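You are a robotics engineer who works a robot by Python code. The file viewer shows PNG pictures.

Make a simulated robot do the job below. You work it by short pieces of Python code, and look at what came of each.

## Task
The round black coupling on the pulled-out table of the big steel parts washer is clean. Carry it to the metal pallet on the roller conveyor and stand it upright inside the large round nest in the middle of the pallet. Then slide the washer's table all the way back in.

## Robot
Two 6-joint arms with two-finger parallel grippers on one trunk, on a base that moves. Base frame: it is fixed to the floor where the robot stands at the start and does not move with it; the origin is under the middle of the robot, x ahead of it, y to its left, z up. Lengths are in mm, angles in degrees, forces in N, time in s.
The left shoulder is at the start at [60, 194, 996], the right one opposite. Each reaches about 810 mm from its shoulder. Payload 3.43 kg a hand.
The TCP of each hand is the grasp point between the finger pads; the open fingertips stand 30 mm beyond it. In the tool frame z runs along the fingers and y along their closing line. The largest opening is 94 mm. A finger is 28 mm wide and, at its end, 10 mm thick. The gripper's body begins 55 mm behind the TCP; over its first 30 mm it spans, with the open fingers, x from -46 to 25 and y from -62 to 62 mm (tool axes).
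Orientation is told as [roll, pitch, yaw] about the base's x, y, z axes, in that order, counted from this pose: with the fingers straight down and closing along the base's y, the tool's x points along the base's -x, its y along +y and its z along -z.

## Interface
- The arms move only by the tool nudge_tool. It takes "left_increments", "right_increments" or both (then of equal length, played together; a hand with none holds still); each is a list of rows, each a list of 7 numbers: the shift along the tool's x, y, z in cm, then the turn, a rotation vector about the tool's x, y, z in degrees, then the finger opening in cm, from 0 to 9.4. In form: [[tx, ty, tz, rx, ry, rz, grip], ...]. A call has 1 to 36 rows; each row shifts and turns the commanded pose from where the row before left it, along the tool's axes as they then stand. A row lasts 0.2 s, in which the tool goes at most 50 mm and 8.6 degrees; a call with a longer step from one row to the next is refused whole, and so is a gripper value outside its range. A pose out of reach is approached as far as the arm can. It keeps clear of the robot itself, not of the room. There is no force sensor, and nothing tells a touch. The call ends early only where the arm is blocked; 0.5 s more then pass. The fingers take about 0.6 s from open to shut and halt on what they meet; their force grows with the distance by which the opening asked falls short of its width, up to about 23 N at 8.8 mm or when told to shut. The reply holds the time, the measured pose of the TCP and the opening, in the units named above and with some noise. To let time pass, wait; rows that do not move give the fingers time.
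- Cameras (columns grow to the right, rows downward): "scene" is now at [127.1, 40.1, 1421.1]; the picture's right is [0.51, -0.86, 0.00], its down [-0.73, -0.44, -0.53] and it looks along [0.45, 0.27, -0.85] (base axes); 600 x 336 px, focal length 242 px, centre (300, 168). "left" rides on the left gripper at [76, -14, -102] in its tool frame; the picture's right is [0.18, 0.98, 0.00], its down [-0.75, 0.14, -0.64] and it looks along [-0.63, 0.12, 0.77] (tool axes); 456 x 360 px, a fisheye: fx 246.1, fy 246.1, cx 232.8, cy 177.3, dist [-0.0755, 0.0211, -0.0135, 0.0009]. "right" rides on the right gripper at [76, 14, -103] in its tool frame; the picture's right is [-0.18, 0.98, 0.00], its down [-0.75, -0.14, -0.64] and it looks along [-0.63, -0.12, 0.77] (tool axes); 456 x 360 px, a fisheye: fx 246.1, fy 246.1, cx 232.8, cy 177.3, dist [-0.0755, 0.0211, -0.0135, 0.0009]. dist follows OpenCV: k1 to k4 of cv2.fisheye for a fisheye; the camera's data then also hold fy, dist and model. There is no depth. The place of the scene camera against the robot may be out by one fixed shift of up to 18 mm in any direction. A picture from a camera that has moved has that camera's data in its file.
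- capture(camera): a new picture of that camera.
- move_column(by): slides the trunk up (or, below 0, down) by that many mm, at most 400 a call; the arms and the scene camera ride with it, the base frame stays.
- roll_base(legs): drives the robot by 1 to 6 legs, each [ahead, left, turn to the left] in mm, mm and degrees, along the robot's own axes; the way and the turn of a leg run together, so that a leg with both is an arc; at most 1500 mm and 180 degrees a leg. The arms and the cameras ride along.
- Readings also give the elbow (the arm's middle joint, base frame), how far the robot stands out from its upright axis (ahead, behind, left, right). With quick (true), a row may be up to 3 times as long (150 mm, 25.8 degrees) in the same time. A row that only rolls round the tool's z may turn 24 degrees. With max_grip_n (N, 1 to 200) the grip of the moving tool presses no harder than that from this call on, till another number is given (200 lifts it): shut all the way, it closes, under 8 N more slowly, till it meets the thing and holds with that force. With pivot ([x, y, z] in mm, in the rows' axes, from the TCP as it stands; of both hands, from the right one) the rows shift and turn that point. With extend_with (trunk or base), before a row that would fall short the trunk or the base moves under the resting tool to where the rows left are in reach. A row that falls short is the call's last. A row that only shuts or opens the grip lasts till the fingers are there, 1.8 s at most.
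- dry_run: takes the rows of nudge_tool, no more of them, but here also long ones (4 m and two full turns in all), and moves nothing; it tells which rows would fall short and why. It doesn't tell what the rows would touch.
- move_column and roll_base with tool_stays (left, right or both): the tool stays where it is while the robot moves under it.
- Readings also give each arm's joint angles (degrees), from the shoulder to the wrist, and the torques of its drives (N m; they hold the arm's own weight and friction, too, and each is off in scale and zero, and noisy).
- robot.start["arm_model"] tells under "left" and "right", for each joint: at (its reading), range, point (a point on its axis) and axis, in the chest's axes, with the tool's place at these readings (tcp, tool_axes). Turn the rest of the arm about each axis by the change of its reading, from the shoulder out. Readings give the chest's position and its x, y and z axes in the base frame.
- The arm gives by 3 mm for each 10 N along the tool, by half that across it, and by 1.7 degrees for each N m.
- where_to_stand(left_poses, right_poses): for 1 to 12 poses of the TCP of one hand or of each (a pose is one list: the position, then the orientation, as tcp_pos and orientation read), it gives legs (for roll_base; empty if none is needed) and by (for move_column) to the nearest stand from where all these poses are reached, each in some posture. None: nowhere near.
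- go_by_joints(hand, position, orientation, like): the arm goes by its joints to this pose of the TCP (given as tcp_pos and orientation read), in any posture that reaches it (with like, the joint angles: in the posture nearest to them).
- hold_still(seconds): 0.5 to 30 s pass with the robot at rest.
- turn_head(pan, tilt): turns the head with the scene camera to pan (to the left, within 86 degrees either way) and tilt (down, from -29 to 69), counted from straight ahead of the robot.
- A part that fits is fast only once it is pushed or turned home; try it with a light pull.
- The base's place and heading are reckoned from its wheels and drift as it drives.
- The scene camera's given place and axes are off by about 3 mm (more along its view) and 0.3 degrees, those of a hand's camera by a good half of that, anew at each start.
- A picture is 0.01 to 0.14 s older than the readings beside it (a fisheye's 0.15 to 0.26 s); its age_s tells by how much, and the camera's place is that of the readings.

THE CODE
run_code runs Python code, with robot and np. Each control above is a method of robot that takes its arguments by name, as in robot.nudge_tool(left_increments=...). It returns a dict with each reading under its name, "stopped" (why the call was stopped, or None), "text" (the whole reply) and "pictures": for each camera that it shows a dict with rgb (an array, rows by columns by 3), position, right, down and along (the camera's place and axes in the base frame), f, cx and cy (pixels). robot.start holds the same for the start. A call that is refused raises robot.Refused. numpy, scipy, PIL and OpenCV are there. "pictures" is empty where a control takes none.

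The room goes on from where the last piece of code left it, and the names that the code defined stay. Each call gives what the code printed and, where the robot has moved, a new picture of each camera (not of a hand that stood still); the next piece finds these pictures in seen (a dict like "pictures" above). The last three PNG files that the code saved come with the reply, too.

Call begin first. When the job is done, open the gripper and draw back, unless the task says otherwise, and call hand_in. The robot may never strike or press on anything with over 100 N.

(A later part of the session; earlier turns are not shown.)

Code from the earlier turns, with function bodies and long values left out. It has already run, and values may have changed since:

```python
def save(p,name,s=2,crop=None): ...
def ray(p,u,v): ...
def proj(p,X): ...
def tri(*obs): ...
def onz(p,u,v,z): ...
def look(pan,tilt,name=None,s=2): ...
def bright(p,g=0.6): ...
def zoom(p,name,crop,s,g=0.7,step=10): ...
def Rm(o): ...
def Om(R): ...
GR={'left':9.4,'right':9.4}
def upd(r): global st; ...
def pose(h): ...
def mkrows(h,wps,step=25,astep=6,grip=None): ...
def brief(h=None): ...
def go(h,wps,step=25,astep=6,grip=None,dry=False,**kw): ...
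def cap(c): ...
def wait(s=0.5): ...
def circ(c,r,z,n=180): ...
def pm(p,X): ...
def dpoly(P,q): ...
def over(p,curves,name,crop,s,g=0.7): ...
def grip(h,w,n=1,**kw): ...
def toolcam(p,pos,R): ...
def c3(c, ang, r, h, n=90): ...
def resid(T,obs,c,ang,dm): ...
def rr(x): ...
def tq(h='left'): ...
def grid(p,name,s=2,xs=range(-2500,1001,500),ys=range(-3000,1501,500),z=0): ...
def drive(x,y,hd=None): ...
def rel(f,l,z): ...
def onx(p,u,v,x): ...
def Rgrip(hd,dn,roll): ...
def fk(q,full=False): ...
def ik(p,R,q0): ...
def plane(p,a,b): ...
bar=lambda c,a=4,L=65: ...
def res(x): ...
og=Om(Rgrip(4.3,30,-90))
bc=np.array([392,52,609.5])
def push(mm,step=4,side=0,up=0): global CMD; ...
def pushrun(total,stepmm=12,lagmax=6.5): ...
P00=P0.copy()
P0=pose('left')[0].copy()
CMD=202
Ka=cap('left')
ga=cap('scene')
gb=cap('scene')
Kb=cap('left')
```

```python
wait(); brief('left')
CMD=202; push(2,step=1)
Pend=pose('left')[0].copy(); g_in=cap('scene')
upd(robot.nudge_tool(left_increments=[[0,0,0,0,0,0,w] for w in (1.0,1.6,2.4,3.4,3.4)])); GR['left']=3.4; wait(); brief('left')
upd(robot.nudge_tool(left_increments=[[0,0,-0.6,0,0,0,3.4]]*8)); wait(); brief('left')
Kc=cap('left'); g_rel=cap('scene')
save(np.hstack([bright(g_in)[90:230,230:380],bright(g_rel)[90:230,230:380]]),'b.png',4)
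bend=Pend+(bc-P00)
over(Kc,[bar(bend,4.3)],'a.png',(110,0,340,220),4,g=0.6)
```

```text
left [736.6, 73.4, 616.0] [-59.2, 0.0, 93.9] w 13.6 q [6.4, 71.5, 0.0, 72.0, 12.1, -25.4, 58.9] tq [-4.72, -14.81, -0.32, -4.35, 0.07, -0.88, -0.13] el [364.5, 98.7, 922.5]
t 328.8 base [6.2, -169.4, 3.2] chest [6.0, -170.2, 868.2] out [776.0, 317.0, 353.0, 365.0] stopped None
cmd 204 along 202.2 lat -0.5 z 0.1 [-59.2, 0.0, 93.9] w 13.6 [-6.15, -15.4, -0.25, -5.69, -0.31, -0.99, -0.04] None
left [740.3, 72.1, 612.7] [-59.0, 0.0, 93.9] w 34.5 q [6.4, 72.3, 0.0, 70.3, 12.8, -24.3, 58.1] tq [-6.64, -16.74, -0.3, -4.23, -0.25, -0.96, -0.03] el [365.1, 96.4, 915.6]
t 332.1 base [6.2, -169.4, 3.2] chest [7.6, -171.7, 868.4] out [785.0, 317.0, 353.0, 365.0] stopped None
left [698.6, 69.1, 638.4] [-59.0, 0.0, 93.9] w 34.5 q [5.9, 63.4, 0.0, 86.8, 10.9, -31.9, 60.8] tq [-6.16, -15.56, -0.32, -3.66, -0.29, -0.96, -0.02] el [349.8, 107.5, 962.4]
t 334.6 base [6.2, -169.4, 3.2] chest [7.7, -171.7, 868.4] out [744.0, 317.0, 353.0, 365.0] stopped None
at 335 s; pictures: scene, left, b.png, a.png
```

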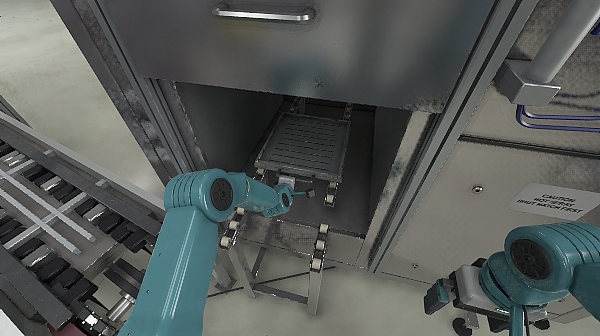

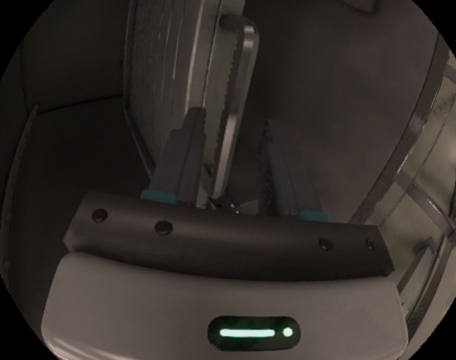

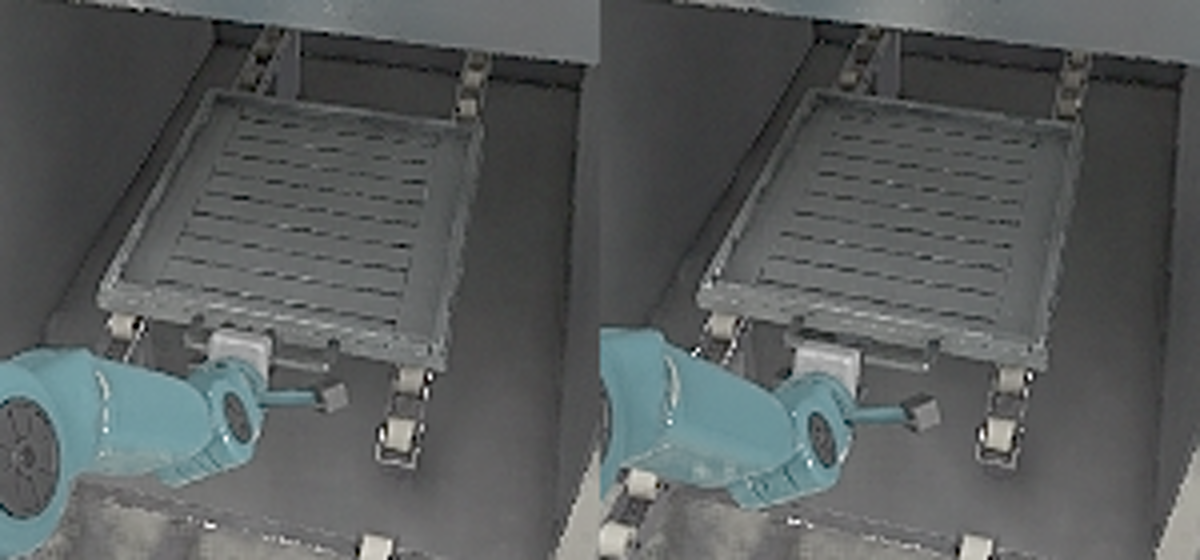

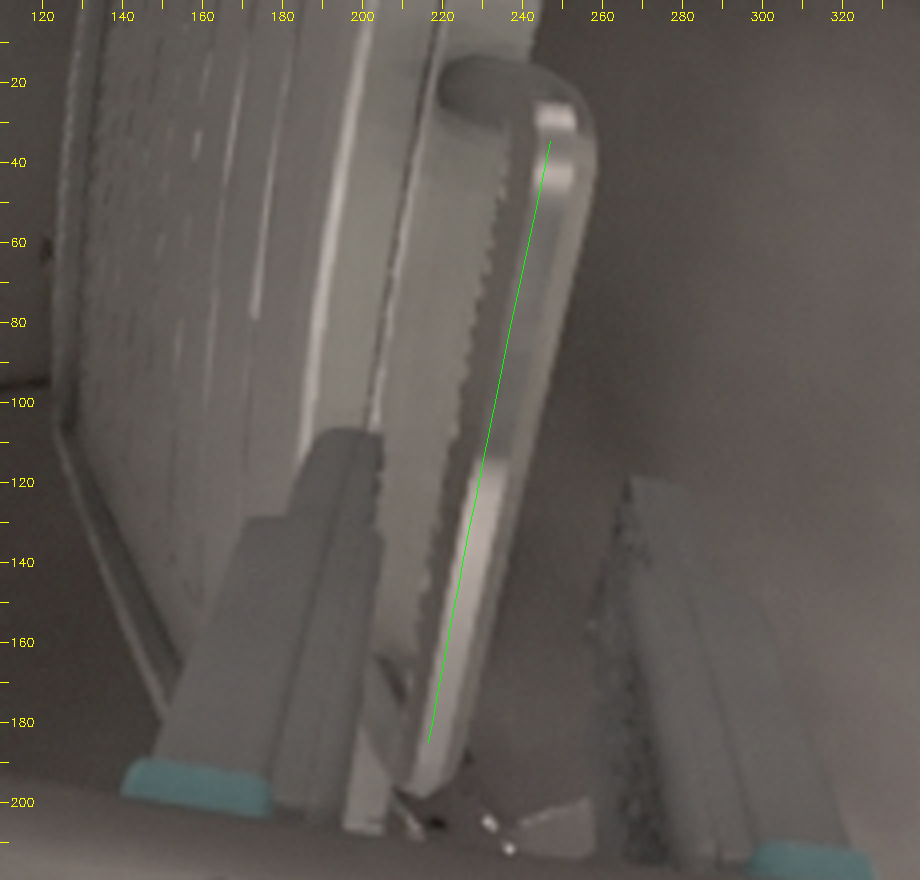

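```python
r=go('left',[([620,62,690],og),(rel(540,200,720),og)],step=15)
grip('left',9.4,2); wait(4); g_end=cap('scene')
save(np.hstack([bright(g_in)[90:230,230:380],bright(g_end)[90:230,230:380]]),'a.png',4)
r=upd(robot.roll_base(legs=[[-330,-60,0]])); brief()
gp=look(-86,22); print(proj(gp,[-783,-2607,930])); u,v=proj(gp,[-783,-2607,930]).astype(int)
zoom(gp,'b.png',(max(0,u-70),max(0,v-45),min(600,u+70),v+40),7,g=1.0)
robot.turn_head(pan=12,tilt=38)
```

```text
left [537.1, 61.4, 719.0] [-59.5, 0.0, 94.4] w 34.5 q [3.8, 37.8, 0.0, 132.4, 9.9, -52.3, 65.1] tq [-4.22, -10.84, -0.23, -2.18, -0.33, -0.93, -0.08] el [275.1, 131.5, 1081.5]
t 337.9 base [6.2, -169.4, 3.2] chest [7.8, -171.6, 868.4] out [582.0, 317.0, 353.0, 365.0] stopped None
left [535.4, 61.6, 719.4] [-59.9, -0.2, 94.4] w 94.1 q [3.8, 38.0, 0.0, 132.6, 9.6, -53.2, 65.2] tq [-4.34, -11.07, -0.32, -1.98, -0.37, -1.03, -0.03] el [273.6, 129.9, 1076.3]
t 338.9 base [6.2, -169.4, 3.2] chest [7.5, -171.7, 868.4] out [596.0, 317.0, 353.0, 365.0] stopped None
left [220.2, -17.6, 718.5] [-59.9, -0.1, 94.4] w 94.1 q [3.8, 37.9, 0.0, 132.5, 9.6, -52.9, 65.4] tq [-4.43, -11.34, -0.27, -2.07, -0.38, -1.04, -0.04] el [-41.5, 51.8, 1081.9]
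right [33.4, -450.1, 849.3] [0.0, 0.0, 3.3] w 94.0 q [-8.5, -1.8, 0.0, 127.7, -23.2, 59.3, 21.1] tq [-3.01, -3.88, -0.09, -4.76, -0.08, 0.12, 0.03] el [-208.0, -546.3, 1170.3]
t 348.1 base [-311.2, -247.6, 2.9] chest [-309.1, -250.3, 868.6] out [596.0, 307.0, 355.0, 365.0] stopped None
[391.9 121.1]
at 352 s; pictures: scene, right, left, a.png, b.png
```

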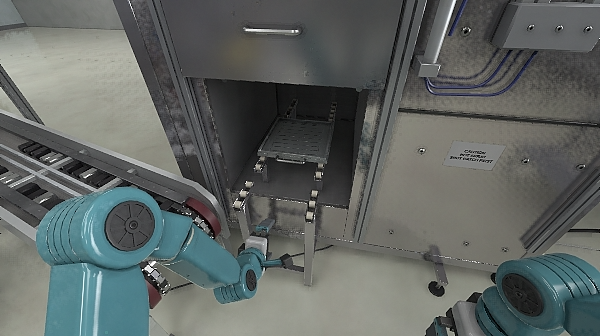

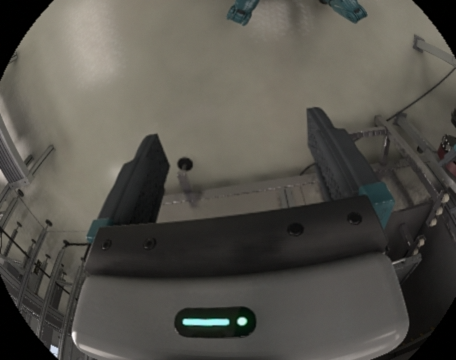

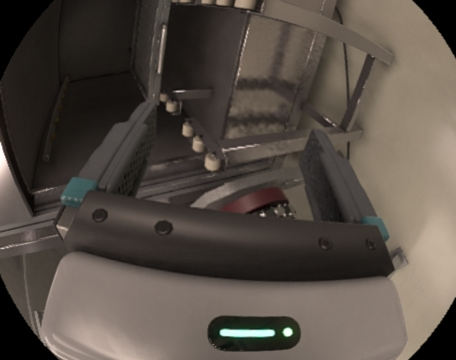

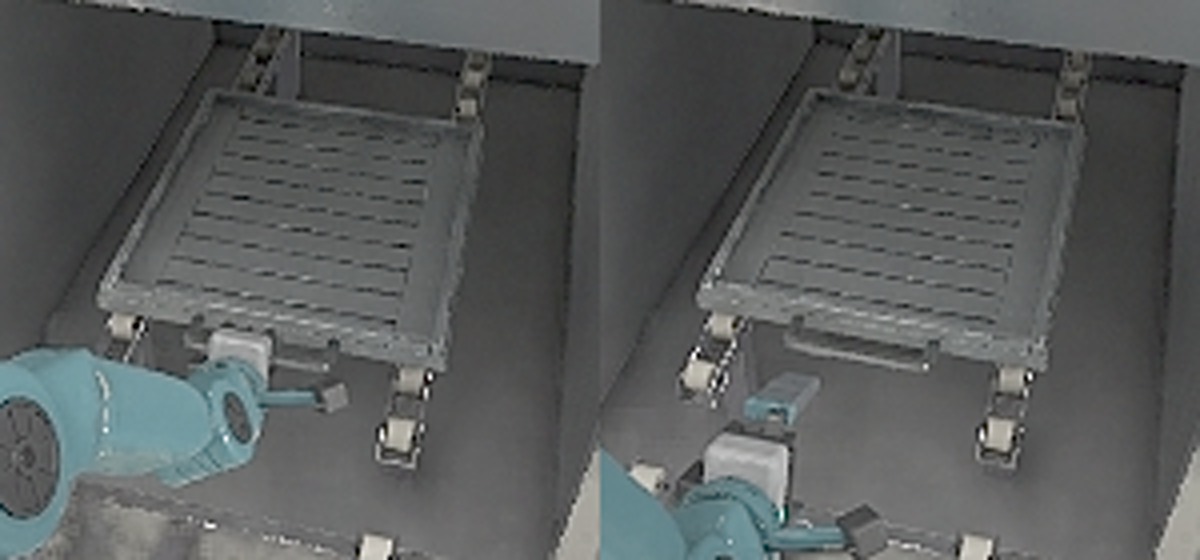

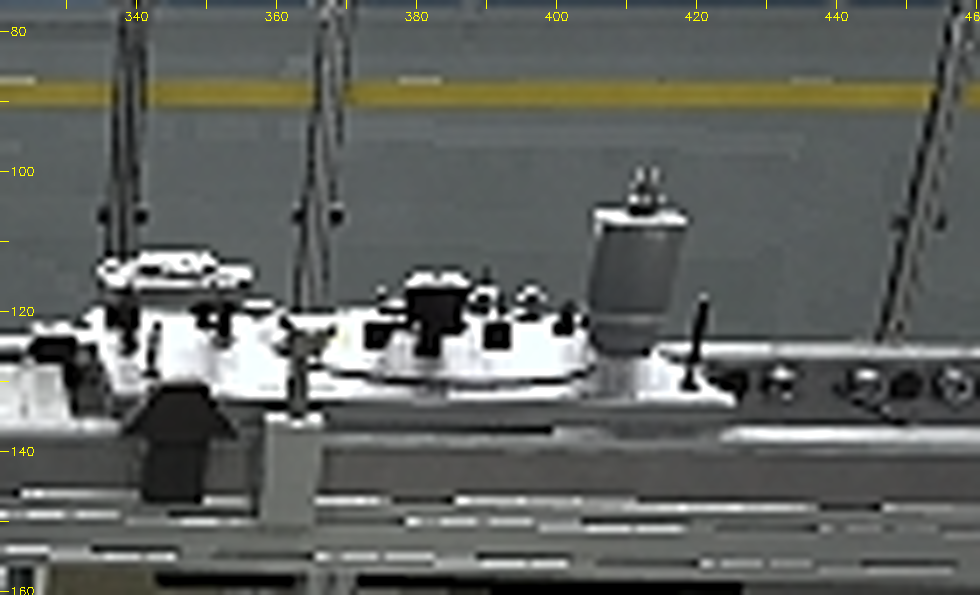

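Request:
hand_in()

```text
Handed in.
```

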